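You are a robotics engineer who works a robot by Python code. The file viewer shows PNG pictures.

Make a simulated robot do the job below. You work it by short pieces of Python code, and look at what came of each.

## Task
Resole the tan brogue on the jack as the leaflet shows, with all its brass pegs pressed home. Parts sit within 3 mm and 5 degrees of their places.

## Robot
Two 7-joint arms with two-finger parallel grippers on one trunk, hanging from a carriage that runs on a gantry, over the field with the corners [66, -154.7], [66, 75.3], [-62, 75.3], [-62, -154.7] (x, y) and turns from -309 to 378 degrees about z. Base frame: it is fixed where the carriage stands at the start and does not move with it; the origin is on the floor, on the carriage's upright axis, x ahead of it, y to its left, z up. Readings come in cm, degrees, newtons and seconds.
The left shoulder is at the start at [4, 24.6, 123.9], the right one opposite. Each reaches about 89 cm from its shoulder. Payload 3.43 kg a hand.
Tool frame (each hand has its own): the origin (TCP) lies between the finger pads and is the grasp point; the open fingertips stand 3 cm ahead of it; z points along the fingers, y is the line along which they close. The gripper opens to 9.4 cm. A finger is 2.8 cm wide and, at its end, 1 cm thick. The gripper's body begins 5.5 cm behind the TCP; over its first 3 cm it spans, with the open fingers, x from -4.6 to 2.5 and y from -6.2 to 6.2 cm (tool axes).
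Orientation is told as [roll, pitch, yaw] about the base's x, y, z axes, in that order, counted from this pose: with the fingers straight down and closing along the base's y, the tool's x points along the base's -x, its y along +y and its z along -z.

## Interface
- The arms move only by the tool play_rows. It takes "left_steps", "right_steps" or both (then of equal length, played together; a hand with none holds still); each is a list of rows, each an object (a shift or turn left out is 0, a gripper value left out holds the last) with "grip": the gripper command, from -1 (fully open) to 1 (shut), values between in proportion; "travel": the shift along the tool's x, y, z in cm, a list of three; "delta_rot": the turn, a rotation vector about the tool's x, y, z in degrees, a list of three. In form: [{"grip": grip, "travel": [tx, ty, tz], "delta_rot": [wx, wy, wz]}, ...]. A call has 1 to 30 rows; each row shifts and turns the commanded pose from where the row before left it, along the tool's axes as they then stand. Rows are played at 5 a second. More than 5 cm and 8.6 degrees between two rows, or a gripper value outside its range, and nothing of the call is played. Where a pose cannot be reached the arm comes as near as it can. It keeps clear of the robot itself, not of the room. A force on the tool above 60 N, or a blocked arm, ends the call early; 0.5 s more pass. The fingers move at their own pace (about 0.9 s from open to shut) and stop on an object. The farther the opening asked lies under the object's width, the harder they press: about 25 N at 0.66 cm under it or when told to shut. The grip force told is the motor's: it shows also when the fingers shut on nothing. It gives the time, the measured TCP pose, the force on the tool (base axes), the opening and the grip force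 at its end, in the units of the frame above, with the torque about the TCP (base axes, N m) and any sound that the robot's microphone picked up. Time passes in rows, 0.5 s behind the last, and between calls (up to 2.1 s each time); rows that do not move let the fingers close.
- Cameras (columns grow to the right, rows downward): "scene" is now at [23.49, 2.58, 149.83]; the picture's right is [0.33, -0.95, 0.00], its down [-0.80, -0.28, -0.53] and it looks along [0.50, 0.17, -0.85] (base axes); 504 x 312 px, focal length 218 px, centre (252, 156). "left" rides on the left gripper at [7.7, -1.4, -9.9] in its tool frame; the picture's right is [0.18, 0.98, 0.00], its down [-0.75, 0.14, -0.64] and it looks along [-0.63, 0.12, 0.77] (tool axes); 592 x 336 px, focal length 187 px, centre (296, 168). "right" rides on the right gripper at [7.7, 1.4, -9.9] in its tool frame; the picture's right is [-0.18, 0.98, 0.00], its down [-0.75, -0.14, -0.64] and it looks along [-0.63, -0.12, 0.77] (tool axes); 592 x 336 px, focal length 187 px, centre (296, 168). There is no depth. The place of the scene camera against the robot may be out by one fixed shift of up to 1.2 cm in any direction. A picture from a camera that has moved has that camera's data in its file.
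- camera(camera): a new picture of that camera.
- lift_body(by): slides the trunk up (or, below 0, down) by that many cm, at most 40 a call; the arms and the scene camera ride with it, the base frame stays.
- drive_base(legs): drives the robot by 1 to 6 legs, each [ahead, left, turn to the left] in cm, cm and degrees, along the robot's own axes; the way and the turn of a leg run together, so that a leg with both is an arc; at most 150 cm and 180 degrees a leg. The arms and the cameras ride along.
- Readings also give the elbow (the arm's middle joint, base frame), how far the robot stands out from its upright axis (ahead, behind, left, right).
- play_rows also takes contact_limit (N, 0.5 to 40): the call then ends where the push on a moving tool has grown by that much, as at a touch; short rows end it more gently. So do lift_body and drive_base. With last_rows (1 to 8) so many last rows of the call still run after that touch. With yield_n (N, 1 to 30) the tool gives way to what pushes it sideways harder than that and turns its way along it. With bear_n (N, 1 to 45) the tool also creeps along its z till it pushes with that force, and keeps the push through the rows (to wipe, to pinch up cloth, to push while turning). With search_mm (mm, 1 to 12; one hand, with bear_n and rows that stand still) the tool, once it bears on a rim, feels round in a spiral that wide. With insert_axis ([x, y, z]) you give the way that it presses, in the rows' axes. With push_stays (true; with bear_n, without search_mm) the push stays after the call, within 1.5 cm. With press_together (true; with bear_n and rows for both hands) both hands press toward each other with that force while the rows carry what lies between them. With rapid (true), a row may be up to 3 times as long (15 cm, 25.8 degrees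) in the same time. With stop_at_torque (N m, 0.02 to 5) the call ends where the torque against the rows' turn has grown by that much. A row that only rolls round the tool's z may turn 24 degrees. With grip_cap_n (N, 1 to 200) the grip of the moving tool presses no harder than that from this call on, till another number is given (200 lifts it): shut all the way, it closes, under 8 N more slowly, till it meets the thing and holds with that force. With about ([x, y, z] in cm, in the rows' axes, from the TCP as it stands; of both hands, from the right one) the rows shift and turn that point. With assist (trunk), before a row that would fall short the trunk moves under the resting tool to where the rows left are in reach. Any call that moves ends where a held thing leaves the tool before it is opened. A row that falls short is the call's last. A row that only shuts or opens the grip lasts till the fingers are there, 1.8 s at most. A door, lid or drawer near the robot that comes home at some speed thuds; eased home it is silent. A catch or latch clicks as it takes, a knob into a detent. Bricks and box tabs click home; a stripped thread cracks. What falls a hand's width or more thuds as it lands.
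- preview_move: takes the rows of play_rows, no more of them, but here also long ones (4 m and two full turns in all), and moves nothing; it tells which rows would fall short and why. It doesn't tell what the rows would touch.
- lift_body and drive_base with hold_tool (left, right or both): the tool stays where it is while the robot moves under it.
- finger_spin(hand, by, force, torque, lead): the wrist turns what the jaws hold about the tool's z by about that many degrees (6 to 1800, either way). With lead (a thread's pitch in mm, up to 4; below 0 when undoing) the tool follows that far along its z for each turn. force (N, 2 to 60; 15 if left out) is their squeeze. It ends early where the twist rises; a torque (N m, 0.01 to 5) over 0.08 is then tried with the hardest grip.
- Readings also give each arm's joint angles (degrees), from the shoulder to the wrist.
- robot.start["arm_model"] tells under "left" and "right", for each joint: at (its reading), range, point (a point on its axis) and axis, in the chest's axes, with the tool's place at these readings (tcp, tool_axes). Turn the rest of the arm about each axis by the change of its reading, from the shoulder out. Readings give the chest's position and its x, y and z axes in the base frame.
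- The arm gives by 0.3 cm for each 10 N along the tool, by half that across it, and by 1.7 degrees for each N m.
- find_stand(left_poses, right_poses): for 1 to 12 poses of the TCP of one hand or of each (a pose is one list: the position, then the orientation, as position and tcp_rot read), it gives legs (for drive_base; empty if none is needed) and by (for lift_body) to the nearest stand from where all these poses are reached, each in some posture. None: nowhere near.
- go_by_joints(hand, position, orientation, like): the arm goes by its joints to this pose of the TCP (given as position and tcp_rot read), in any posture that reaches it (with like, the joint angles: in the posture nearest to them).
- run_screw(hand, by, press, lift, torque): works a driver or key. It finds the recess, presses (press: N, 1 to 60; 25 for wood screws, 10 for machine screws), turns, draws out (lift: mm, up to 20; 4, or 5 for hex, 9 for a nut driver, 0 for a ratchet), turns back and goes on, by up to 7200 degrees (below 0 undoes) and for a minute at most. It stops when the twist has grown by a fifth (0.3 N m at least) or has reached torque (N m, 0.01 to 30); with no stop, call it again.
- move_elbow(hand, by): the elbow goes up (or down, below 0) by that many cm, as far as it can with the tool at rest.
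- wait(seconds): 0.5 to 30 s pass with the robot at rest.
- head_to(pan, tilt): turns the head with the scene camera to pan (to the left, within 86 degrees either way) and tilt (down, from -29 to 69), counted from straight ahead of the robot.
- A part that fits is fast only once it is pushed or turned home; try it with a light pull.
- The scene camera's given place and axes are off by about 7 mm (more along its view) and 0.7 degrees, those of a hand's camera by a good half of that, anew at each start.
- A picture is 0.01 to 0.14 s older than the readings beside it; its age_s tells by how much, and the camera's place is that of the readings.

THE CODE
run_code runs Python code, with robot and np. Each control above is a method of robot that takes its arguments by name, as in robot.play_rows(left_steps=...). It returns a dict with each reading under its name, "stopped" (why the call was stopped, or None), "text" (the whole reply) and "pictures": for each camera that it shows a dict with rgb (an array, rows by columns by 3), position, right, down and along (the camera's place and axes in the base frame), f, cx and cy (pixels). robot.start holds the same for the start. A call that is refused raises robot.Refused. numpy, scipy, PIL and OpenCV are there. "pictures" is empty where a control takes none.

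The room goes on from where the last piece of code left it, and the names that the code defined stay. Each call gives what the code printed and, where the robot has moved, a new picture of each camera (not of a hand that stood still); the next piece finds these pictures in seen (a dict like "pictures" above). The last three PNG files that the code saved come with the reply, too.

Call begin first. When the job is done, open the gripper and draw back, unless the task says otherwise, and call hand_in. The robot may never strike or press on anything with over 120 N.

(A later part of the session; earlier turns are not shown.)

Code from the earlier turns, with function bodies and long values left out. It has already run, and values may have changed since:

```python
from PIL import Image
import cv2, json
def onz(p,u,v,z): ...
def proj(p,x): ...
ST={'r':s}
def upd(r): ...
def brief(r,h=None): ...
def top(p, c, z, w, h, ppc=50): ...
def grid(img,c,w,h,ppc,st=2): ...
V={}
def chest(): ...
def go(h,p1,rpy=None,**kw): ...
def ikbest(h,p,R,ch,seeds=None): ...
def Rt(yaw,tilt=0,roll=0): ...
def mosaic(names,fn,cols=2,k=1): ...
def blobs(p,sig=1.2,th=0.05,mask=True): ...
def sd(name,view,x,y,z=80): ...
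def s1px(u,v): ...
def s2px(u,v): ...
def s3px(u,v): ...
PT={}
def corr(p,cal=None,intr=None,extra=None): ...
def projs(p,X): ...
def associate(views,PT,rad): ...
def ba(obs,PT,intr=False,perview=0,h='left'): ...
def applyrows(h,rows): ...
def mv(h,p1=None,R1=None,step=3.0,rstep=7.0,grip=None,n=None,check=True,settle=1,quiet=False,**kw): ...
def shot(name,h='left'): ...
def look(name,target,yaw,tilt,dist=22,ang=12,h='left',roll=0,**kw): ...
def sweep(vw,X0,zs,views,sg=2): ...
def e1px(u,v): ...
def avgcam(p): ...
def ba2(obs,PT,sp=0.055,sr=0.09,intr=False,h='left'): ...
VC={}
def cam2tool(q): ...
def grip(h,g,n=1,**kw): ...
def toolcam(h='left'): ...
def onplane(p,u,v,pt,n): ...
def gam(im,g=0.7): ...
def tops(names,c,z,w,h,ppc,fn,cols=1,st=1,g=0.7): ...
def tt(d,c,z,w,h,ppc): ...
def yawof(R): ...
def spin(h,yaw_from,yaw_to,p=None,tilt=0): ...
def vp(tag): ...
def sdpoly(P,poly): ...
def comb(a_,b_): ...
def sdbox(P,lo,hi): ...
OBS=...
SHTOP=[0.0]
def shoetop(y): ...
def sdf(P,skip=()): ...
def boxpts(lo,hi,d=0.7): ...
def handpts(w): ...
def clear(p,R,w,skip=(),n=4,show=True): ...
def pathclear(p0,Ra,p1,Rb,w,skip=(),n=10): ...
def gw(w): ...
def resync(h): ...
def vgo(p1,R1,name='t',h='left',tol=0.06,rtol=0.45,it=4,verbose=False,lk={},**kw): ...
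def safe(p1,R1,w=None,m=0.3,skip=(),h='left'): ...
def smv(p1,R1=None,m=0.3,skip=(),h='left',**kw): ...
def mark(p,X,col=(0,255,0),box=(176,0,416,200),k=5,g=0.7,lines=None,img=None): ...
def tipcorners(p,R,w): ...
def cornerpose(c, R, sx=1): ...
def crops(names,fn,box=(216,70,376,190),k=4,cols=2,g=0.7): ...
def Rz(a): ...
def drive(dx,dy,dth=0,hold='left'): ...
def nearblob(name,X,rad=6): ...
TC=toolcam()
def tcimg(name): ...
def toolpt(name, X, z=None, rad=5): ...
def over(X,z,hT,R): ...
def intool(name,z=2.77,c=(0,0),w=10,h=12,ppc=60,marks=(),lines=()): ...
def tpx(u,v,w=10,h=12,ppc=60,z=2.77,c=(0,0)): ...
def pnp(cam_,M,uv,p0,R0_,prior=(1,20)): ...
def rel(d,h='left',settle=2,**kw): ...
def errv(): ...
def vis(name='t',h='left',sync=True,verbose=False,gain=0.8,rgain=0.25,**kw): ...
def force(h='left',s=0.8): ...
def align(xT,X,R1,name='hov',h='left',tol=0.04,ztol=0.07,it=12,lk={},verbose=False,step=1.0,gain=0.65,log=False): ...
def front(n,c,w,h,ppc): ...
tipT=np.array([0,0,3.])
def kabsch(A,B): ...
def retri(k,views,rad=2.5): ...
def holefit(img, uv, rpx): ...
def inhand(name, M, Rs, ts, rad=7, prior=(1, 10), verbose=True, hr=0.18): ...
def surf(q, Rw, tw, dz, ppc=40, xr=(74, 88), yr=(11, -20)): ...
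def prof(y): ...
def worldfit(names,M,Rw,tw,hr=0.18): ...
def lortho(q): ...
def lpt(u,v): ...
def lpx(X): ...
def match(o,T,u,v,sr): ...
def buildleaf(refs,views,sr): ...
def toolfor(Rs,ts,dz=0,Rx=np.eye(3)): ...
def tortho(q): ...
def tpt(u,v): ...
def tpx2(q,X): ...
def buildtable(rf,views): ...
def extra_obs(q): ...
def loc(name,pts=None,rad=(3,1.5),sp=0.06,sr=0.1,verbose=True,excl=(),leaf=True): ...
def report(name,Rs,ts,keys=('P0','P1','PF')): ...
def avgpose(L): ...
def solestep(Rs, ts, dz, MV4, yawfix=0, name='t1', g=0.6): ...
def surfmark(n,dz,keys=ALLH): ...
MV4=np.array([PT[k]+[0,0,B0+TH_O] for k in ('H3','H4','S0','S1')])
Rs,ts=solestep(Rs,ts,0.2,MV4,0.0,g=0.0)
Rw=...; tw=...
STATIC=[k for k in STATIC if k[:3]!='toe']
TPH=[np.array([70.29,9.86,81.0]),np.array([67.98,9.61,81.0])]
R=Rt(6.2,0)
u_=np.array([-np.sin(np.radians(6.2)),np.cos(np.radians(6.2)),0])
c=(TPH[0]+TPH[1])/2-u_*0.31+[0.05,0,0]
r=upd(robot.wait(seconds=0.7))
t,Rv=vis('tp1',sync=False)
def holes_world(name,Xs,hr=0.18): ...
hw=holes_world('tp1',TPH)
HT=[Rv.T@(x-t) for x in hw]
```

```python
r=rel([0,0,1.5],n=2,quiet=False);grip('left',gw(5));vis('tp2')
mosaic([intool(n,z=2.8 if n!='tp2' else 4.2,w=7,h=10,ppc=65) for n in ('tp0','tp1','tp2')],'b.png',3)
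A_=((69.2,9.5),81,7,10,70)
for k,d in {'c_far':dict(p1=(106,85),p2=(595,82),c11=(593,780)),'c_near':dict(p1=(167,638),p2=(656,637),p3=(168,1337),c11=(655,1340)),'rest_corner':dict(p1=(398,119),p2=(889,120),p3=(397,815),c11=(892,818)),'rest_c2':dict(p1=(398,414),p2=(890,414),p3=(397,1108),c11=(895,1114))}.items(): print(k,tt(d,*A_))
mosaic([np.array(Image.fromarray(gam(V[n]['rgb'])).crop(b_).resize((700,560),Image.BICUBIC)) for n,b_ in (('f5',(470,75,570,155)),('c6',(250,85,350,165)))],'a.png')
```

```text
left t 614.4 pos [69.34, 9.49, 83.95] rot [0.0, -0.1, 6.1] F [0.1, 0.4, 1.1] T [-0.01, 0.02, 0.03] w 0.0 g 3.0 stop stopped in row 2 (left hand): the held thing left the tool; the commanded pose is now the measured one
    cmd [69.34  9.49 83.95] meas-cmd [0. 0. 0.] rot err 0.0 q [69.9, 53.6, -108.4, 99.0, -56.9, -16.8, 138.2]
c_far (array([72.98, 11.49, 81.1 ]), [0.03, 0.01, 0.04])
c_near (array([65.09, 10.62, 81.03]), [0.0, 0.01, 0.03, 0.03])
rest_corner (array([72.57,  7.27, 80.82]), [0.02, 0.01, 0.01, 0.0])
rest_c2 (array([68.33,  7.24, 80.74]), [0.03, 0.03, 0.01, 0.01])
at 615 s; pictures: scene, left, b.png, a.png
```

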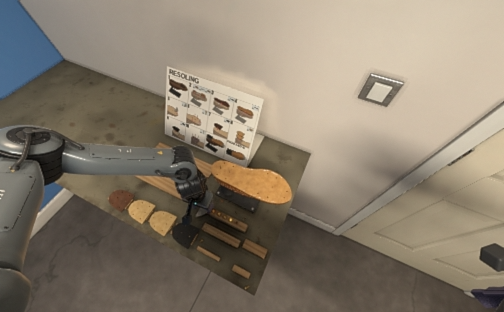

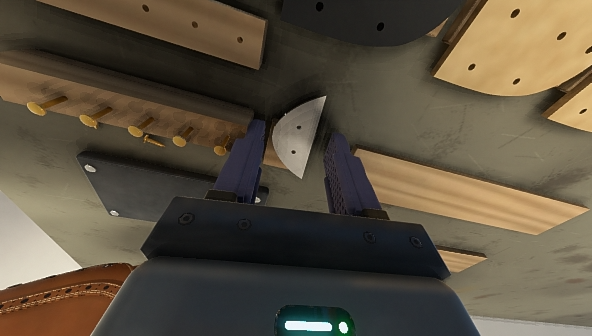

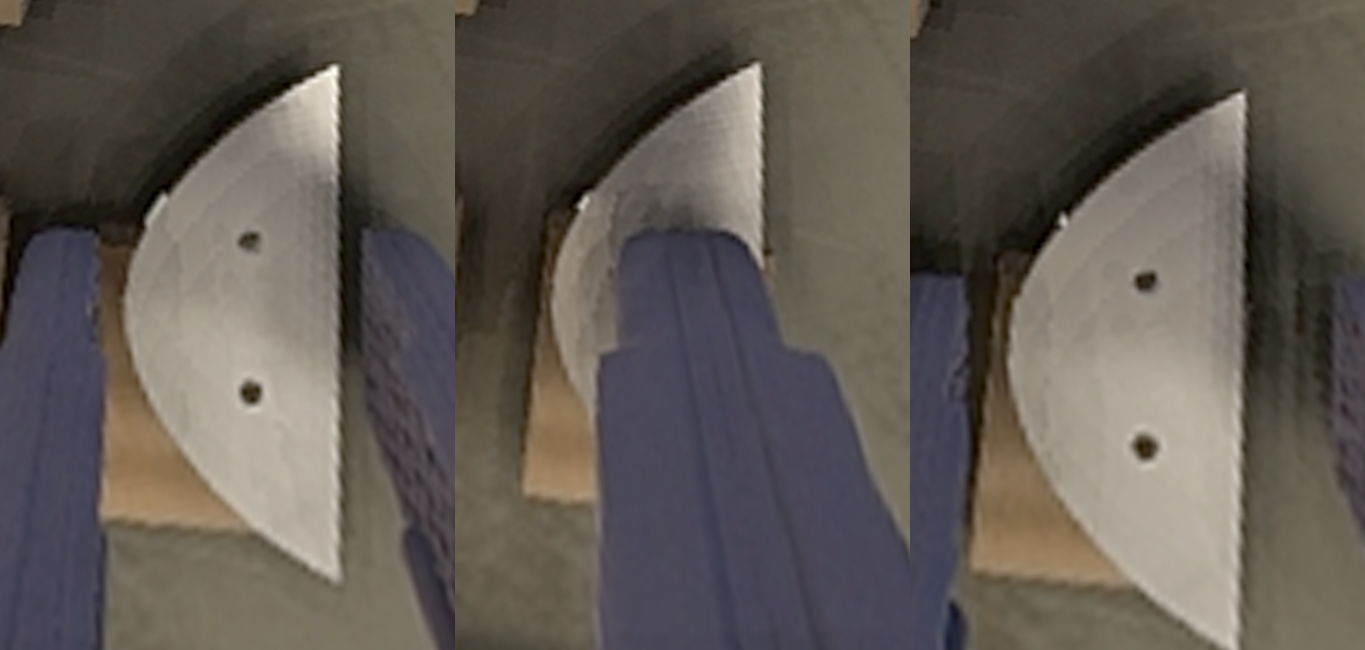

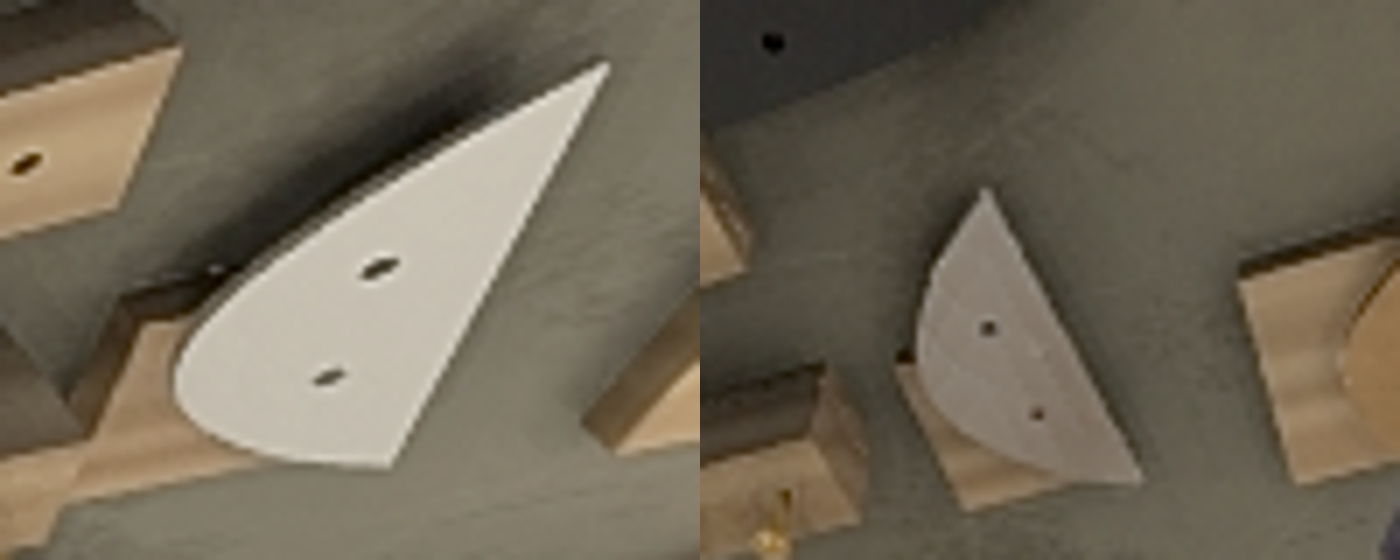

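```python
r=rel([0,0,1.5],n=2);vis('tp2',verbose=True)
hw=holes_world('tp2',[TPH[0]+[0.05,-0.3,0],TPH[1]+[0.05,-0.3,0]]);print(hw)
hw=holes_world('tp2',hw);TPH=hw;d=hw[0]-hw[1];ang=np.degrees(np.arctan2(d[1],d[0]));print(hw,ang,np.linalg.norm(d))
R=Rt(ang,0);u_=np.array([-np.sin(np.radians(ang)),np.cos(np.radians(ang)),0]);c=(TPH[0]+TPH[1])/2-u_*0.305;c[2]=80.83
grip('left',gw(3.5))
align(tipT,c+[0,0,0.42],R,tol=0.04,ztol=0.07,it=10,name='tp0')
r=rel([0,0,-0.45],n=1,quiet=False);print(force());t,Rv=vis('tp0',sync=False);print(t+Rv@tipT-c)
Image.fromarray(intool('tp0',z=2.8,w=7,h=10,ppc=65)).save('b.png')
```

```text
tp2 n (6, 0) med 0.15 ex [ 0.02 -0.01 -0.07 -0.   -0.01 -0.18] tool [69.4   9.53 85.53] [-0.09 -0.08  5.92]
[array([70.45,  9.53, 81.  ]), array([68.14,  9.3 , 81.  ])]
[array([70.45,  9.53, 81.  ]), array([68.13,  9.3 , 81.  ])] 5.726936666110916 2.323281959512116
align 4 err [-0.024, 0.04, -0.081] rot [-0.05 -0.13 -0.22] F [0.2, 0.4, -0.7] 
left t 619.9 pos [69.21, 9.15, 83.91] rot [-0.1, 0.0, 5.6] F [-0.7, -0.2, 1.7] T [0.05, 0.06, 0.01] w 3.52 g 0.1 stop None
    cmd [69.3   9.16 83.72] meas-cmd [-0.09 -0.01  0.19] rot err 0.16 q [69.2, 53.3, -107.8, 98.9, -57.1, -17.2, 137.9]
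[-0.55 -0.2   2.05]
[-0.02  0.03 -0.03]
at 621 s; pictures: scene, left, b.png
```

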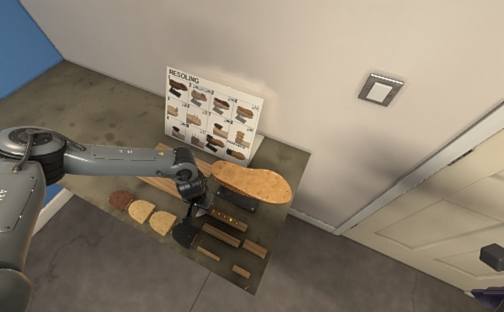

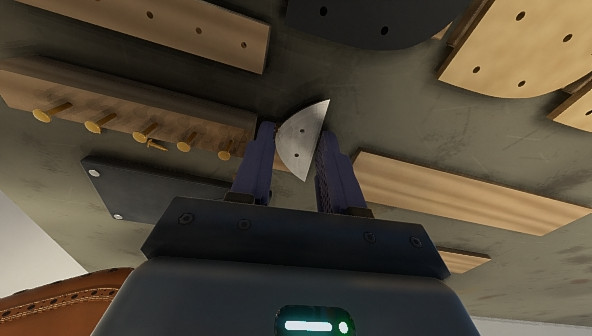

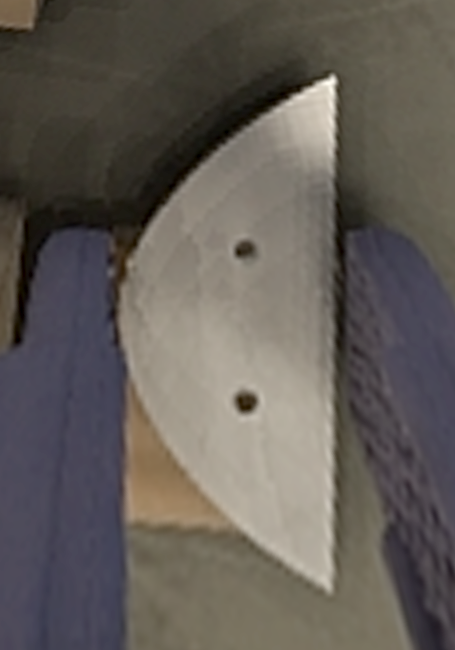

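```python
r=grip('left',gw(2.6),grip_cap_n=5);r=upd(robot.wait(seconds=1.0));brief(r,'left');t,Rv=vis('tp1',sync=False);print(t+Rv@tipT)
if r['left_grip_width']>2.85:
    hw=holes_world('tp1',TPH);print(hw);HT=[Rv.T@(x-t) for x in hw];print(HT)
    r=rel([0,0,0.6],n=3,quiet=False);shot('tp2');print(force(s=2));shot('tp3')
    mosaic([intool(n,z=HT[0][2],w=6,h=10,marks=HT,ppc=70) for n in ('tp1','tp2','tp3')],'b.png',3)
```

```text
left t 623.2 pos [69.23, 9.19, 83.94] rot [0.0, 0.1, 5.5] F [-0.5, 0.4, 0.1] T [0.02, 0.03, 0.03] w 3.18 g 4.8 stop None
[69.34  9.16 80.82]
[array([70.5 ,  9.59, 81.  ]), array([68.17,  9.37, 81.  ])]
[array([-1.2 ,  0.32,  2.82]), array([1.15, 0.31, 2.82])]
left t 624.2 pos [69.31, 9.01, 84.08] rot [0.0, 0.1, 5.5] F [-0.3, -0.2, -0.7] T [0.0, 0.05, -0.01] w 2.66 g 0.1 stop stopped in row 3 (left hand): the held thing left the tool; the commanded pose is now the measured one
    cmd [69.31  9.01 84.08] meas-cmd [0. 0. 0.] rot err 0.0 q [69.3, 53.4, -107.5, 99.5, -57.7, -17.3, 138.4]
[-0.04  0.16  0.01]
at 626 s; pictures: scene, left, b.png
```

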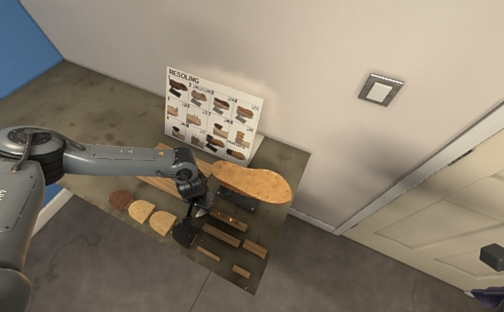

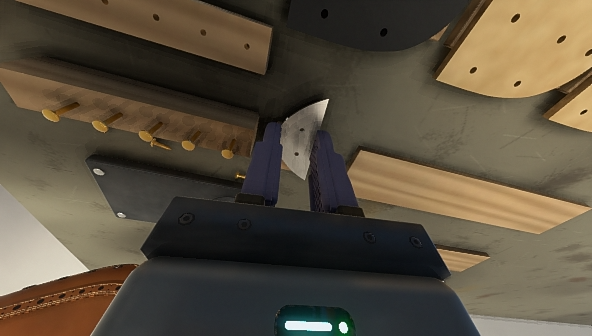

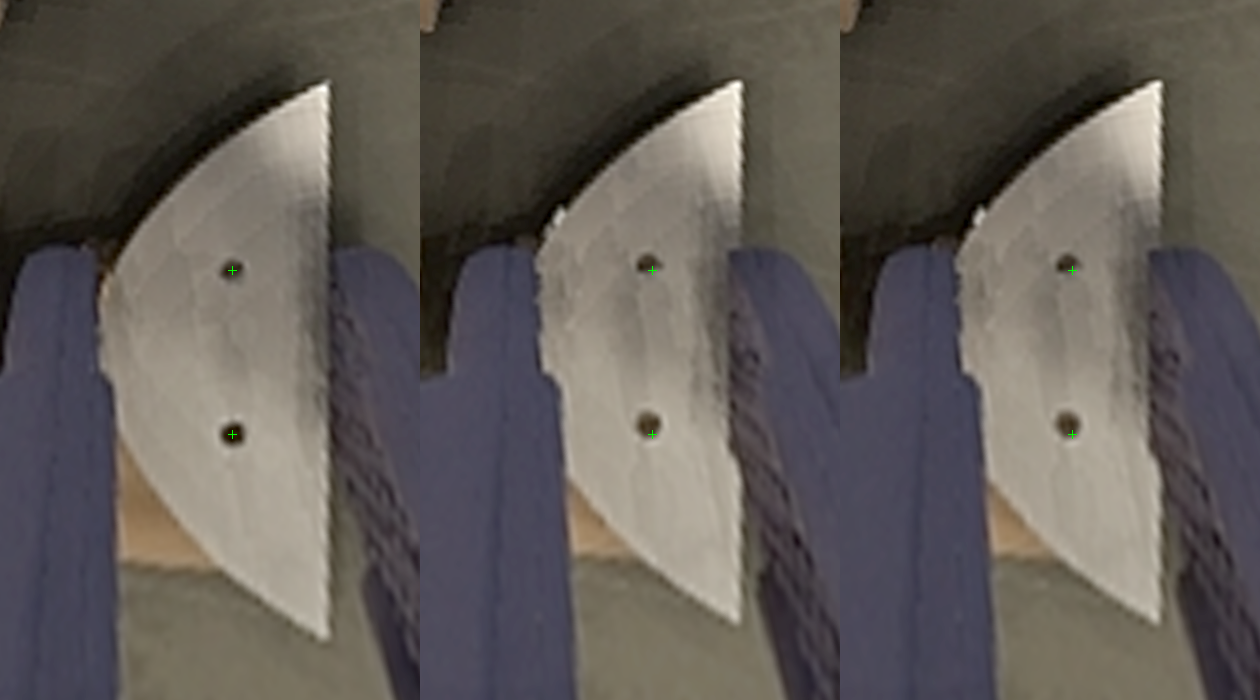

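```python
resync('left');rel([0,0,6],step=2);grip('left',gw(8.7));vis()
smv([69.3,10,90],Rt(-84.3,0));vis('tp0',verbose=True)
hw=holes_world('tp0',TPH);hw=holes_world('tp0',hw);TPH=hw;d=hw[0]-hw[1];ang=np.degrees(np.arctan2(d[1],d[0]));print(hw,ang,np.linalg.norm(d))
u_=np.array([-np.sin(np.radians(ang)),np.cos(np.radians(ang)),0]);v_=np.array([u_[1],-u_[0],0])
R=Rt(-90+ang,0);c=(TPH[0]+TPH[1])/2+u_*(1.32-0.75)+v_*0.047;c[2]=80.62
clear(c-R@tipT,R,8.7)
align(tipT,c+[0,0,1.2],R,tol=0.08,ztol=0.1,it=4,name='tp0')
align(tipT,c,R,tol=0.08,ztol=0.06,it=4,name='tp0')
r=grip('left',1,grip_cap_n=200);r=upd(robot.wait(seconds=0.7));brief(r,'left');t,Rv=vis('tp1',sync=False);print(t+Rv@tipT)
if r['left_grip_width']>7:
    hw=holes_world('tp1',TPH);print(hw);HT=[Rv.T@(x-t) for x in hw];print(HT)
    r=rel([0,0,0.6],n=3,quiet=False);shot('tp2');print(force(s=3));shot('tp3')
    mosaic([intool(n,z=HT[0][2],w=10,h=6,marks=HT,ppc=70) for n in ('tp0','tp1','tp2','tp3')],'b.png',2)
```

```text
tp0 n (8, 22) med 0.08 ex [-0.02 -0.01  0.    0.03  0.07  0.04] tool [69.4  10.09 90.  ] [ -0.08  -0.16 -84.27]
[array([70.42,  9.41, 81.  ]), array([68.14,  9.22, 81.  ])] 4.739070667439209 2.2922689484736183
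[(0.62, 'fingers', 'table'), (1.06, 'fingers', 'toe'), (1.38, 'fingers', 'lifts'), (1.43, 'fingers', 'jack')]
align 2 err [-0.001, 0.029, -0.082] rot [ 0.13 -0.26  0.1 ] F [0.3, 0.0, 0.0] 
align 3 err [0.022, -0.045, -0.068] rot [ 0.03 -0.28  0.12] F [-0.4, -0.3, 0.8] 
left t 637.0 pos [69.28, 9.77, 83.58] rot [0.2, 0.1, -85.3] F [0.0, -0.1, -0.5] T [0.02, -0.03, -0.01] w 7.78 g 25.1 stop None
[69.29  9.83 80.53]
[array([70.42,  9.41, 81.  ]), array([68.11,  9.25, 81.  ])]
[array([-0.51,  1.1 ,  2.53]), array([-0.48, -1.22,  2.52])]
left t 638.1 pos [69.36, 10.05, 84.29] rot [0.2, 0.1, -85.3] F [-0.6, -0.3, 0.5] T [0.0, -0.03, -0.02] w 7.78 g 25.5 stop None
    cmd [69.3   9.84 84.15] meas-cmd [0.06 0.21 0.14] rot err 0.23 q [74.7, 53.3, -115.3, 99.8, -53.9, -15.2, 48.4]
[ 0.    0.09 -0.29]
at 641 s; pictures: scene, left, b.png
```

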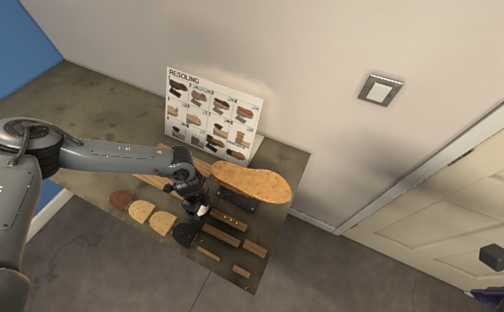

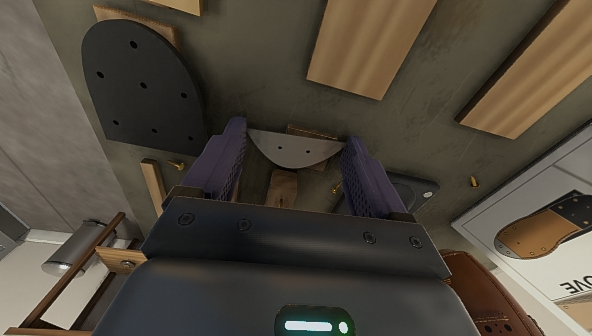

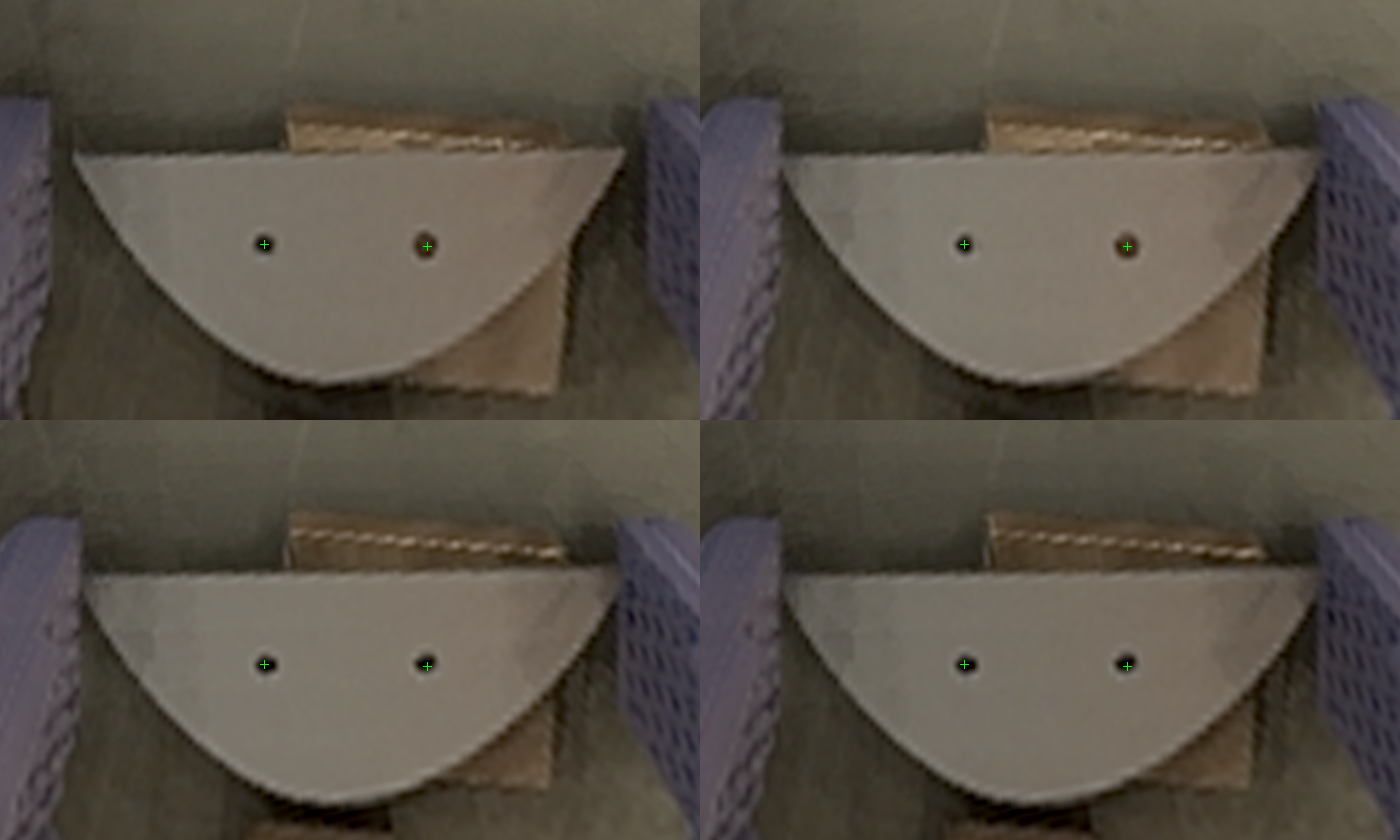

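```python
def toolholes(name,Xs,hr=0.18):
    out=[]
    for X in Xs:
        uv,z=projs(TC,X);o=holefit(V[name]['rgb'],uv[0],hr*187/z[0]);out.append(None if o is None else onz(TC,*o,X[2]))
    return out
smv([68,10,92],step=1.5,m=-1);smv([68,6,105],step=2)
OT=(PT['oS4']+PT['oS5'])/2;Rp=Rt(-90,7);mT=(HT[0]+HT[1])/2
smv(OT+[0,0,4]-Rp@mT,Rp,step=2);vis('t1',verbose=True);print(toolholes('t1',HT),ST['r']['left_joint angles'])
align(mT,OT+[0,0,1.3],Rp,tol=0.08,ztol=0.1,it=4);print(toolholes('hov',HT))
mosaic([intool(n,z=HT[0][2],w=12,h=9,marks=HT,ppc=55) for n in ('t1','hov')],'b.png',2)
```

```text
t1 n (6, 0) med 0.05 ex [-0.    0.03 -0.01  0.02  0.01 -0.05] tool [ 80.68 -16.4  103.94] [ -0.01   6.71 -89.87]
[array([-0.53,  1.1 ,  2.53]), array([-0.54, -1.2 ,  2.52])] [103.7, 5.8, -118.9, 83.2, -71.0, 15.1, 75.9]
align 2 err [0.056, 0.02, 0.092] rot [0.17 0.2  0.08] F [0.5, -0.8, 0.0] 
[array([-0.52,  1.09,  2.53]), array([-0.53, -1.19,  2.52])]
at 649 s; pictures: scene, left, b.png
```

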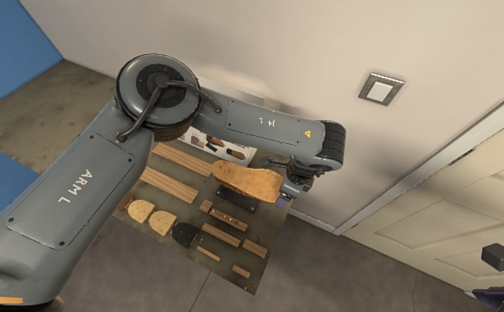

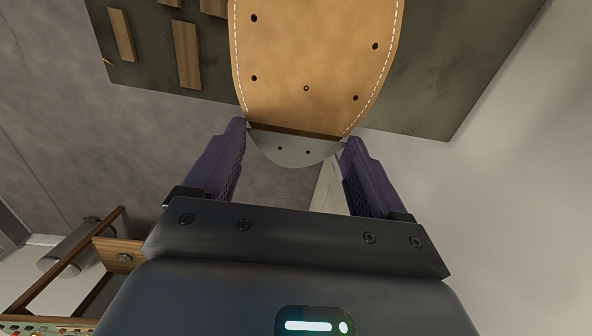

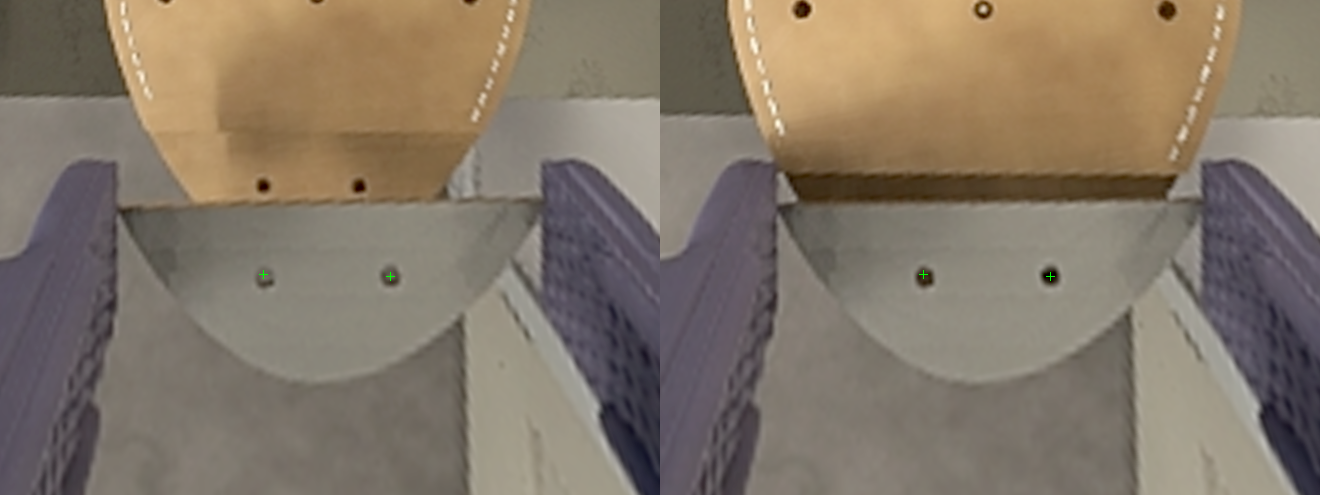

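```python
mT=np.array([-0.56,-0.045,2.57]);Rp=Rt(-90.5,7)
align(mT,OT+[0,-0.04,0.85],Rp,tol=0.05,ztol=0.06,it=6)
r=rel([0,0,-0.5],n=3,contact_limit=2.5,quiet=False);t,Rv=vis('t1');e=t+Rv@mT-OT;print(e)
align(mT,OT+[0,-0.04,e[2]+0.08],Rp,tol=0.035,ztol=0.06,it=10,name='t1',log=True);print(force())
r=grip('left',gw(8.8));upd(robot.wait(seconds=0.5));shot('t2');rel([0,0,4],step=1.5)
smv([82.1,-23.5,106],Rt(-90,8));vis('t3',verbose=True)
mosaic([intool('t1',z=2.57,w=10,h=7,ppc=70),intool('t2',z=2.9,w=10,h=7,ppc=70)],'b.png',2)
im=grid(gam(top(VC['t3'],(80.7,-16),97.42,8,10,90)),(80.7,-16),8,10,90,1)
for k in('oS4','oS5'): cv2.circle(im,(int(360-(PT[k][1]+16)*90),int(450-(PT[k][0]-80.7)*90)),22,(0,255,0),1)
Image.fromarray(im).save('a.png')
```

```text
align 4 err [0.008, -0.049, -0.045] rot [0.16 0.24 0.16] F [1.3, -0.2, -0.3] 
left t 652.5 pos [81.02, -16.59, 100.53] rot [-0.1, 7.1, -90.3] F [-0.6, -0.3, -0.3] T [0.0, -0.03, 0.01] w 7.78 g 24.8 stop stopped in row 3 (left hand): the force on the tool changed by as much as was asked; the commanded pose now lies on the row's line, as far along as the tool got
    cmd [ 81.02 -16.59 100.53] meas-cmd [0. 0. 0.] rot err 0.0 q [99.9, 4.1, -120.5, 79.9, -69.3, 13.1, 74.6]
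[ 0.15 -0.06  0.76]
align 9 err [0.043, -0.027, -0.041] rot [0.16 0.25 0.18] F [0.0, 0.1, 0.6] [[-0.18, 0.03, 0.03], [-0.1, -0.1, 0.01], [0.05, -0.03, 0.12], [0.05, -0.03, 0.04], [0.01, 0.06, 0.0], [-0.09, 0.02, -0.03], [0.01, 0.07, -0.04], [0.05, -0.03, -0.03], [0.04, -0.03, -0.04]]
[-0.25 -0.17 -0.33]
t3 n (2, 0) med 0.08 ex [-0.06  0.04  0.02  0.04  0.05  0.01] tool [ 82.06 -23.39 105.87] [ -0.11   8.02 -90.23]
at 661 s; pictures: scene, left, b.png, a.png
```

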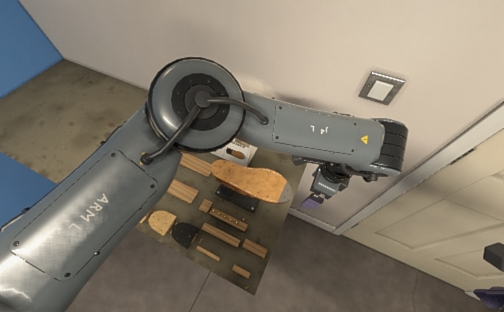

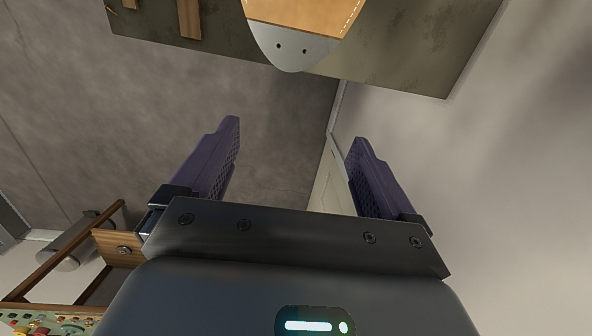

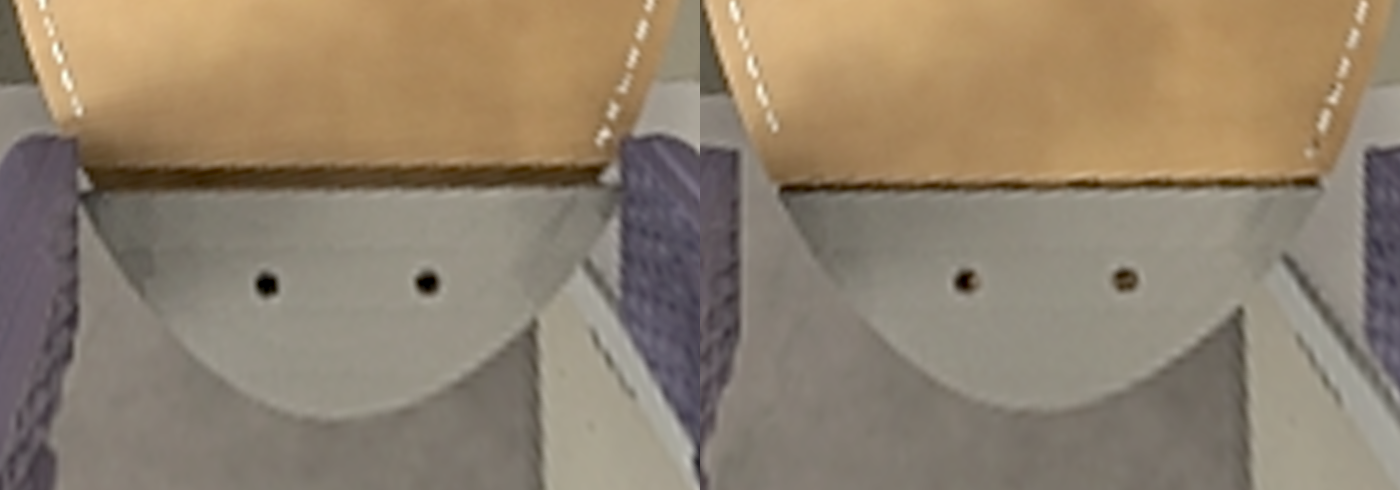

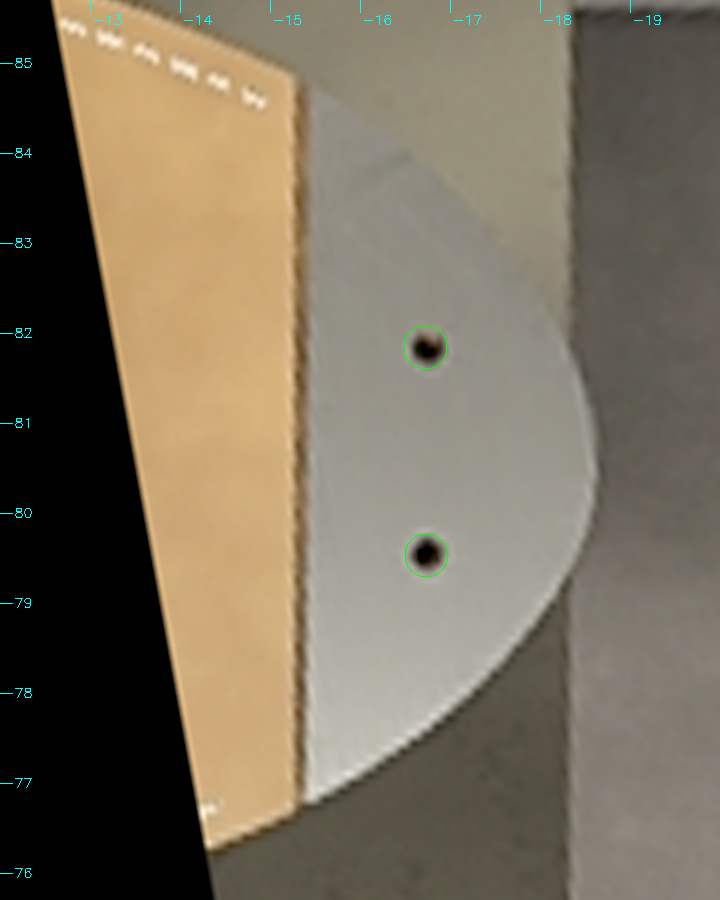

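```python
STATIC=[k for k in STATIC if k not in('oS4','oS5')]
smv([74,-14,108],Rt(-90,0));smv([60,0,100],Rt(-90,0));grip('left',gw(6))
look('q1',(59,4.4,80.3),-90,-25,15.5,ang=14,quiet=True);loc('q1')
smv([60,2,92],Rt(-50,-10))
look('q2',(59,4.4,80.3),-12,0,16,ang=18,quiet=True);loc('q2')
def zoom(n,X,half=22,k=14,g=0.7,marks=(),lines=()):
    q=VC[n];uv=proj(q,X);u0,v0=int(uv[0])-half,int(uv[1])-half
    return mark(q,marks,box=(u0,v0,u0+2*half,v0+2*half),k=k,g=g,lines=lines),(u0,v0)
Z=[zoom(n,[59,4.4,80.3]) for n in ('q1','q2')];print([z[1] for z in Z],[VC[n]['position'] for n in('q1','q2')])
mosaic([z[0] for z in Z],'a.png',2)
```

```text
q1 n (6, 0) med 0.16 ex [-0.02 -0.07  0.07  0.06  0.05  0.12] tool [59.07  2.93 86.44] [  0.2  -24.93 -90.09]
q2 n (12, 0) med 0.11 ex [-0.02 -0.01 -0.03  0.04  0.    0.09] tool [61.88  3.33 85.39] [  0.18   0.01 -12.  ]
[(282, 61), (286, 74)] [array([57.62, 14.31, 92.07]), array([53.81,  3.55, 95.3 ])]
at 671 s; pictures: scene, left, a.png
```

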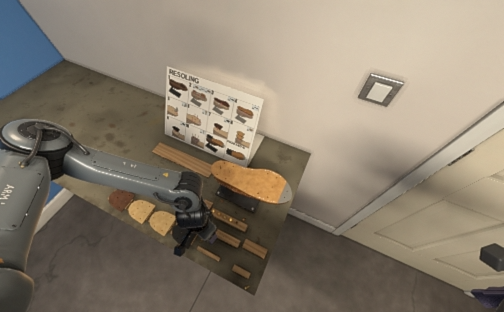

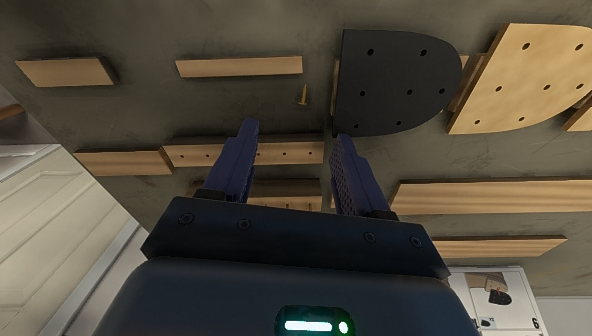

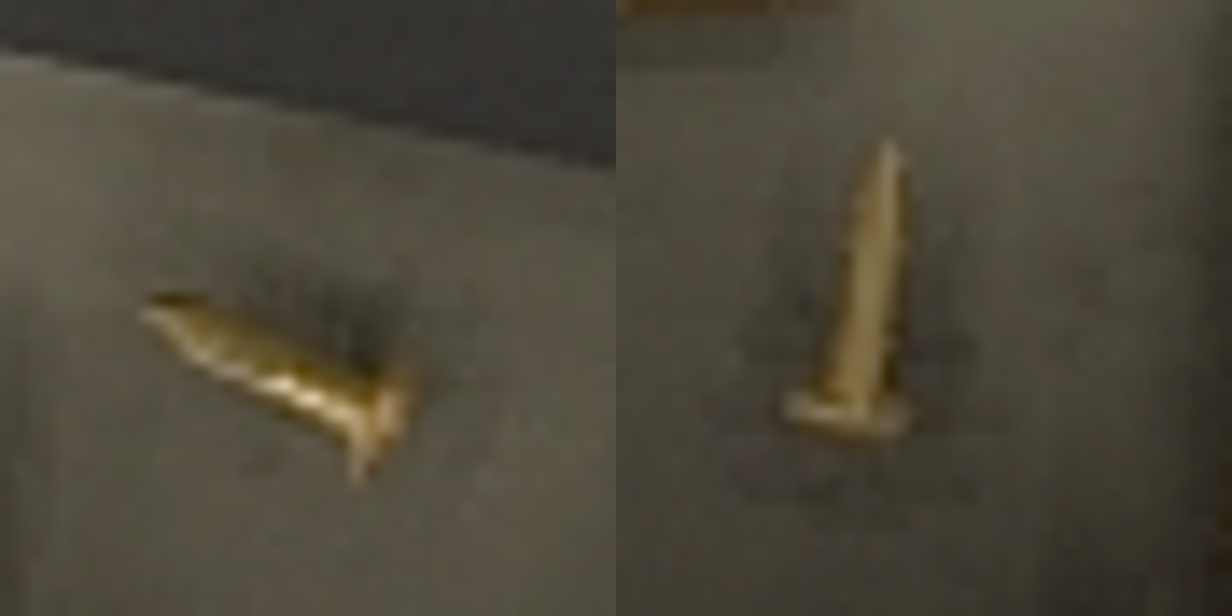

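```python
import inspect
r=robot.camera(camera='left')
print(r['text'][:1500])
from PIL import Image
im=r['pictures']['left']['rgb']
Image.fromarray(im).resize((1184,672),Image.LANCZOS).save('/tmp/l.png')
r=robot.camera(camera='scene')
Image.fromarray(r['pictures']['scene']['rgb']).resize((1008,624),Image.LANCZOS).save('/tmp/s.png')
```

```text
taken
at 671 s; pictures: l.png, s.png
```

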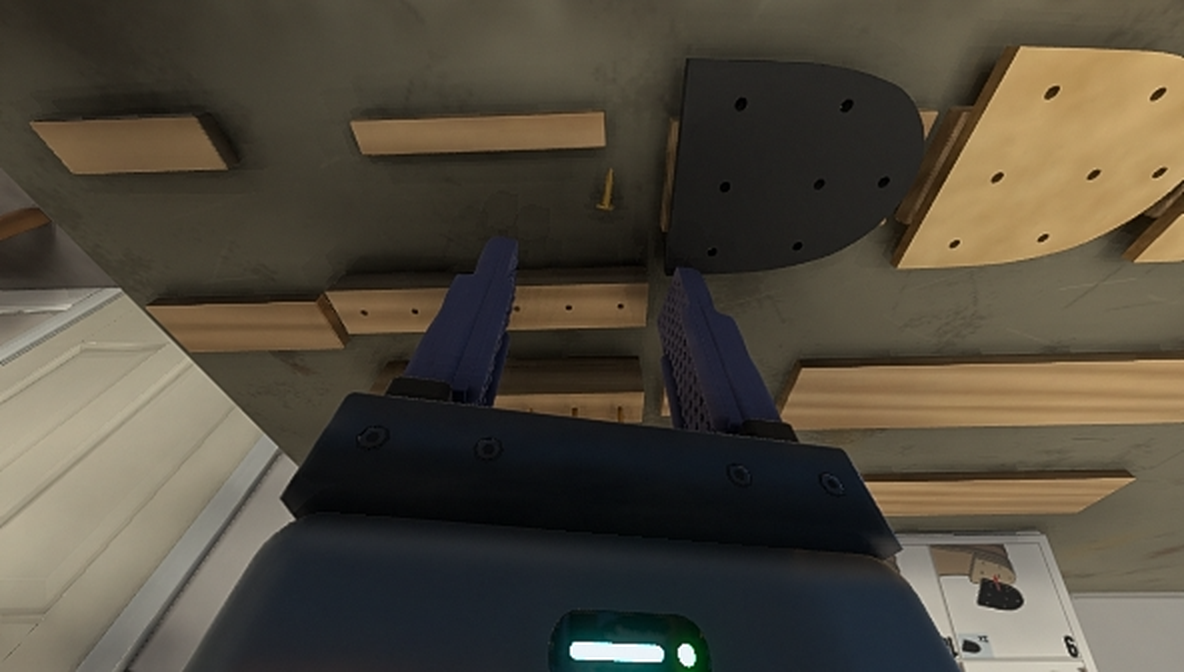

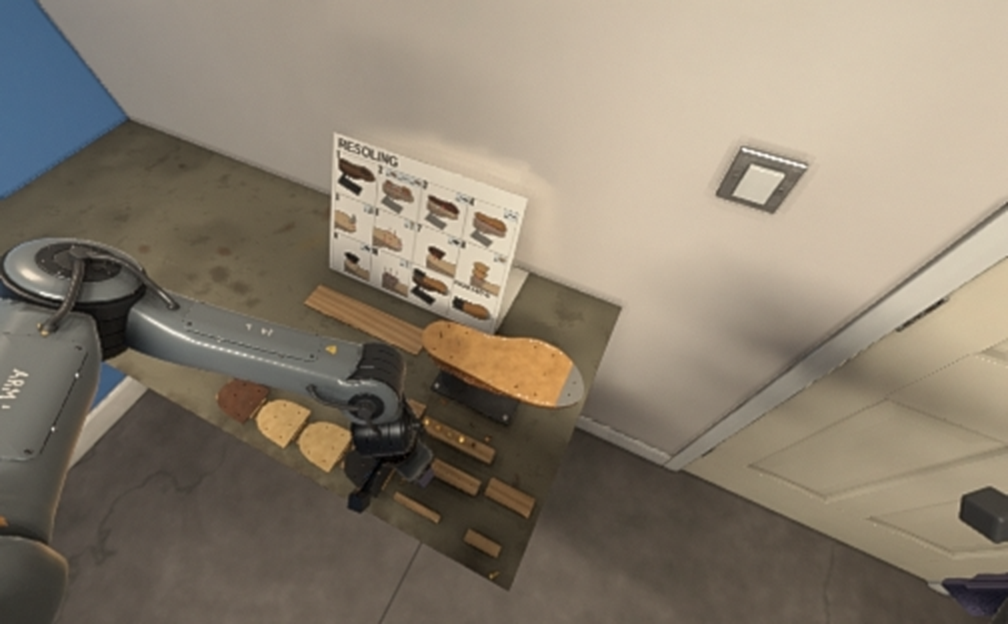

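```python
PEG=dict(L=1.65,rh=0.35,th=0.12,rs=0.15,lc=0.35,rt=0.03)
def pegrings(c,a,P=None):
    # c: centre of the head (mid thickness), a: unit axis toward the tip; L = from head centre to tip
    P=P or PEG;a=a/np.linalg.norm(a);u=np.cross(a,[0.3,0.5,0.81]);u/=np.linalg.norm(u);v=np.cross(a,u);th=np.linspace(0,2*np.pi,20,endpoint=False)
    ring=lambda s,r:c+a*s+r*(np.outer(np.cos(th),u)+np.outer(np.sin(th),v))
    return [np.vstack([ring(-P['th']/2,P['rh']),ring(P['th']/2,P['rh'])]),np.vstack([ring(0,P['rs']),ring(P['L']-P['lc'],P['rs']),ring(P['L'],P['rt'])])]
def pegmask(q,c,a,box,P=None,ss=8,sig=0.6):
    W,H=box[2]-box[0],box[3]-box[1];m=np.zeros((H*ss,W*ss),np.uint8)
    for X in pegrings(c,a,P):
        uv=(projs(q,X)[0]-box[:2])*ss-0.5
        cv2.fillConvexPoly(m,np.round(cv2.convexHull(uv.astype(np.float32))[:,0]*16).astype(np.int32),255,cv2.LINE_AA,4)
    return cv2.GaussianBlur(cv2.resize(m.astype(np.float32)/255,(W,H),interpolation=cv2.INTER_AREA),(0,0),sig)
def peglines(q,c,a,P=None):
    out=[]
    for X in pegrings(c,a,P):
        i=cv2.convexHull(projs(q,X)[0].astype(np.float32),returnPoints=False)[:,0];out.append(X[np.r_[i,i[0]]])
    return out
def lying(x,y,hd,P=None):
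    P=P or PEG
    s=min((P['rh']-P['rt'])/(P['L']-P['th']/2),(P['rh']-P['rs'])/(P['L']-P['lc']-P['th']/2));t=np.arctan(s)
    return np.array([x,y,80+P['rh']*np.cos(t)+P['th']/2*np.sin(t)]),np.array([np.cos(np.radians(hd))*np.cos(t),np.sin(np.radians(hd))*np.cos(t),-np.sin(t)])
def yel(rgb):
    f=rgb.astype(np.float32);return (f[...,0]-f[...,2])/(f.sum(-1)+30)*3
vis('q3',sync=True,verbose=True)
c,a_=lying(59.7,4.3,168)
ims=[]
for n in ['q1','q2','q3']:
    im,o=zoom(n,c+0.7*a_,half=18,k=14,lines=peglines(VC[n],c,a_));ims.append(im)
for n in ['q1','q2','q3']:
    im,o=zoom(n,c+0.7*a_,half=18,k=14);ims.append(im)
mosaic(ims,'/tmp/z.png',3)
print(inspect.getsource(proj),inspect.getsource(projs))
```

```text
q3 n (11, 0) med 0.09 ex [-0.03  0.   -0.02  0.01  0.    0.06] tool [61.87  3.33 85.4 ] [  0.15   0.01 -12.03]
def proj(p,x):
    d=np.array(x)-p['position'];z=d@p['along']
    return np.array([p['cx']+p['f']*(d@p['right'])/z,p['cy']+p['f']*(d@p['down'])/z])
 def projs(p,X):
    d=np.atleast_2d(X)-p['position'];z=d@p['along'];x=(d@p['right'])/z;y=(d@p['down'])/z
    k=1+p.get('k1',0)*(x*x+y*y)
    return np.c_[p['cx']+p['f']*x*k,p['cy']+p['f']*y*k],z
at 671 s; pictures: z.png
```

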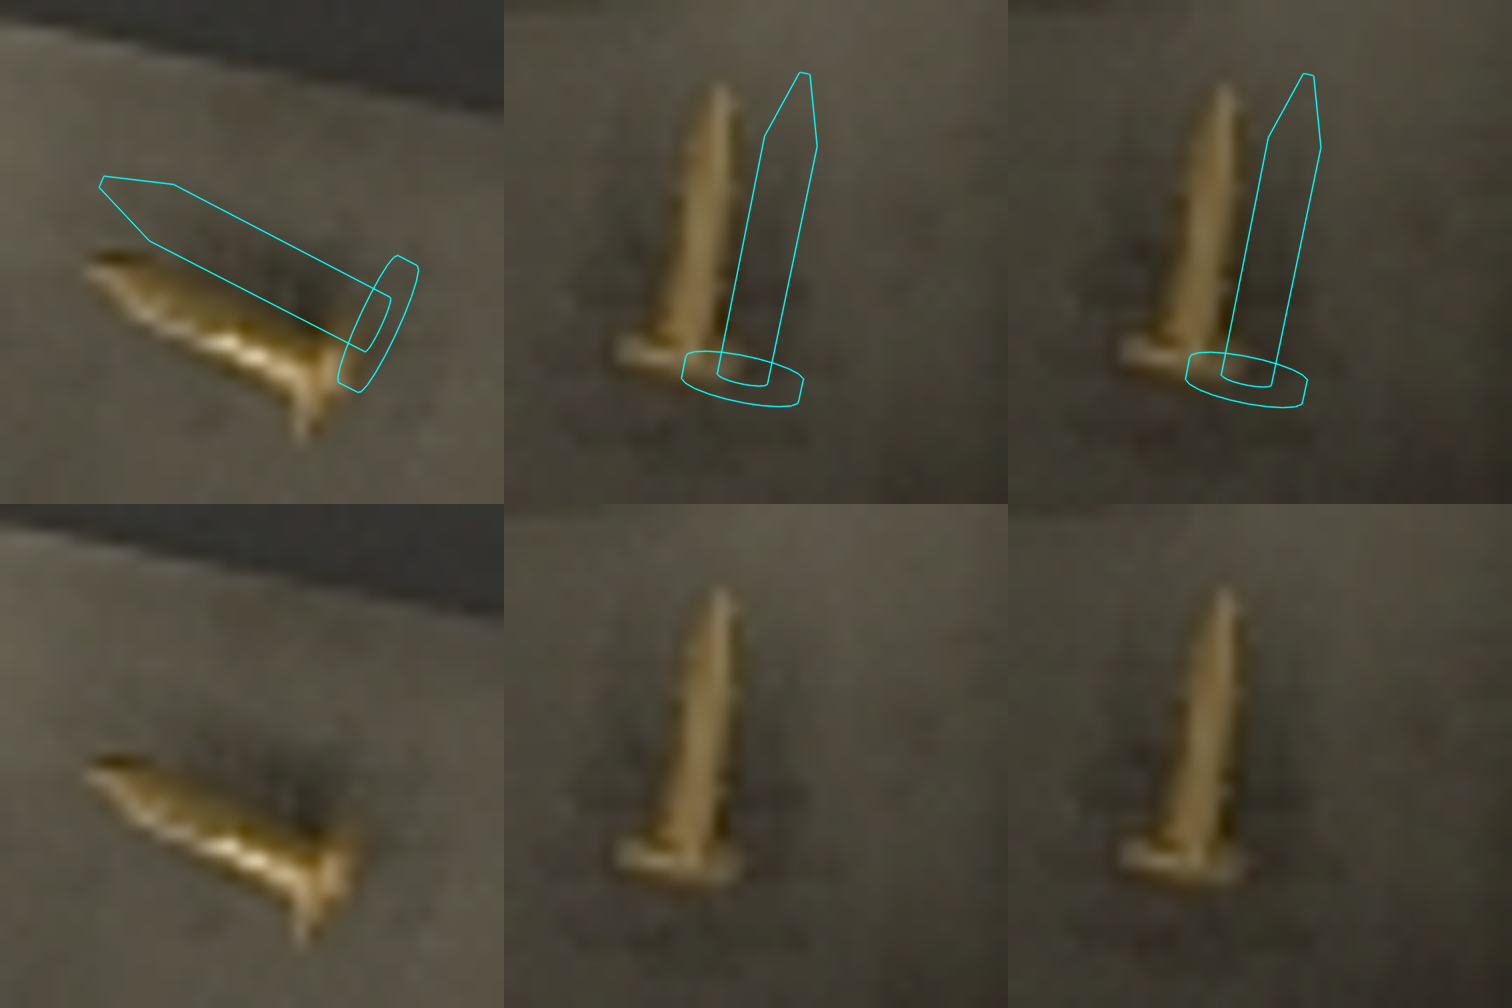

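```python
from scipy.optimize import minimize
def boxat(q,X,half):
    uv=proj(q,X);u0,v0=int(uv[0])-half,int(uv[1])-half;return (u0,v0,u0+2*half,v0+2*half)
def pegcost(q,Y,box,c,a,P=None,sig=0.8):
    m=pegmask(q,c,a,np.array(box),P,sig=sig);A=np.c_[m.ravel(),np.ones(m.size)]
    k=np.linalg.lstsq(A,Y.ravel(),rcond=None)[0]
    if k[0]<0: return float(Y.var())
    return float(np.mean((A@k-Y.ravel())**2))
def fitlying(names,x,y,hd,free=False,half=17,show='/tmp/z.png',search=0.5):
    c,a=lying(x,y,hd);D=[]
    for n in names:
        q=VC[n];hf=int(half*15/np.linalg.norm(q['position']-c));b=boxat(q,c+0.7*a,hf);Y=yel(q['rgb'][b[1]:b[3],b[0]:b[2]]);D.append((q,np.clip(Y,0.15,0.9),b))
    def f(p):
        P=dict(PEG)
        if free: P.update(L=p[3],rh=p[4])
        return sum(pegcost(q,Y,b,*lying(p[0],p[1],p[2]*40,P),P)/Y.var() for q,Y,b in D)/len(D)
    p0=np.array([x,y,hd/40]+([PEG['L'],PEG['rh']] if free else []))
    if search:
        g=np.arange(-search,search+.01,search/4);p0=min([p0+np.r_[dx,dy,np.zeros(len(p0)-2)] for dx in g for dy in g],key=f)
    r=minimize(f,p0,method='Nelder-Mead',options=dict(initial_simplex=np.vstack([p0,p0+np.eye(len(p0))*0.08]),xatol=0.003,fatol=1e-4));p=r.x
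    P=dict(PEG)
    if free: P.update(L=p[3],rh=p[4])
    c,a=lying(p[0],p[1],p[2]*40,P);print('peg head',c.round(3).tolist(),'hd',round(p[2]*40,1),p[3:],'cost',round(r.fun,3))
    if show: mosaic([zoom(n,c+0.7*a,half=18,k=14,lines=peglines(VC[n],c,a,P))[0] for n in names],show,len(names))
    return p[0],p[1],p[2]*40
print(fitlying(['q1','q2','q3'],59.65,4.0,170,free=True))
```

```text
peg head [59.548, 3.964, 80.368] hd 171.6 [1.48 0.36] cost 0.188
(np.float64(59.54785129299604), np.float64(3.964185345152738), np.float64(171.62752238213287))
at 671 s; pictures: z.png
```

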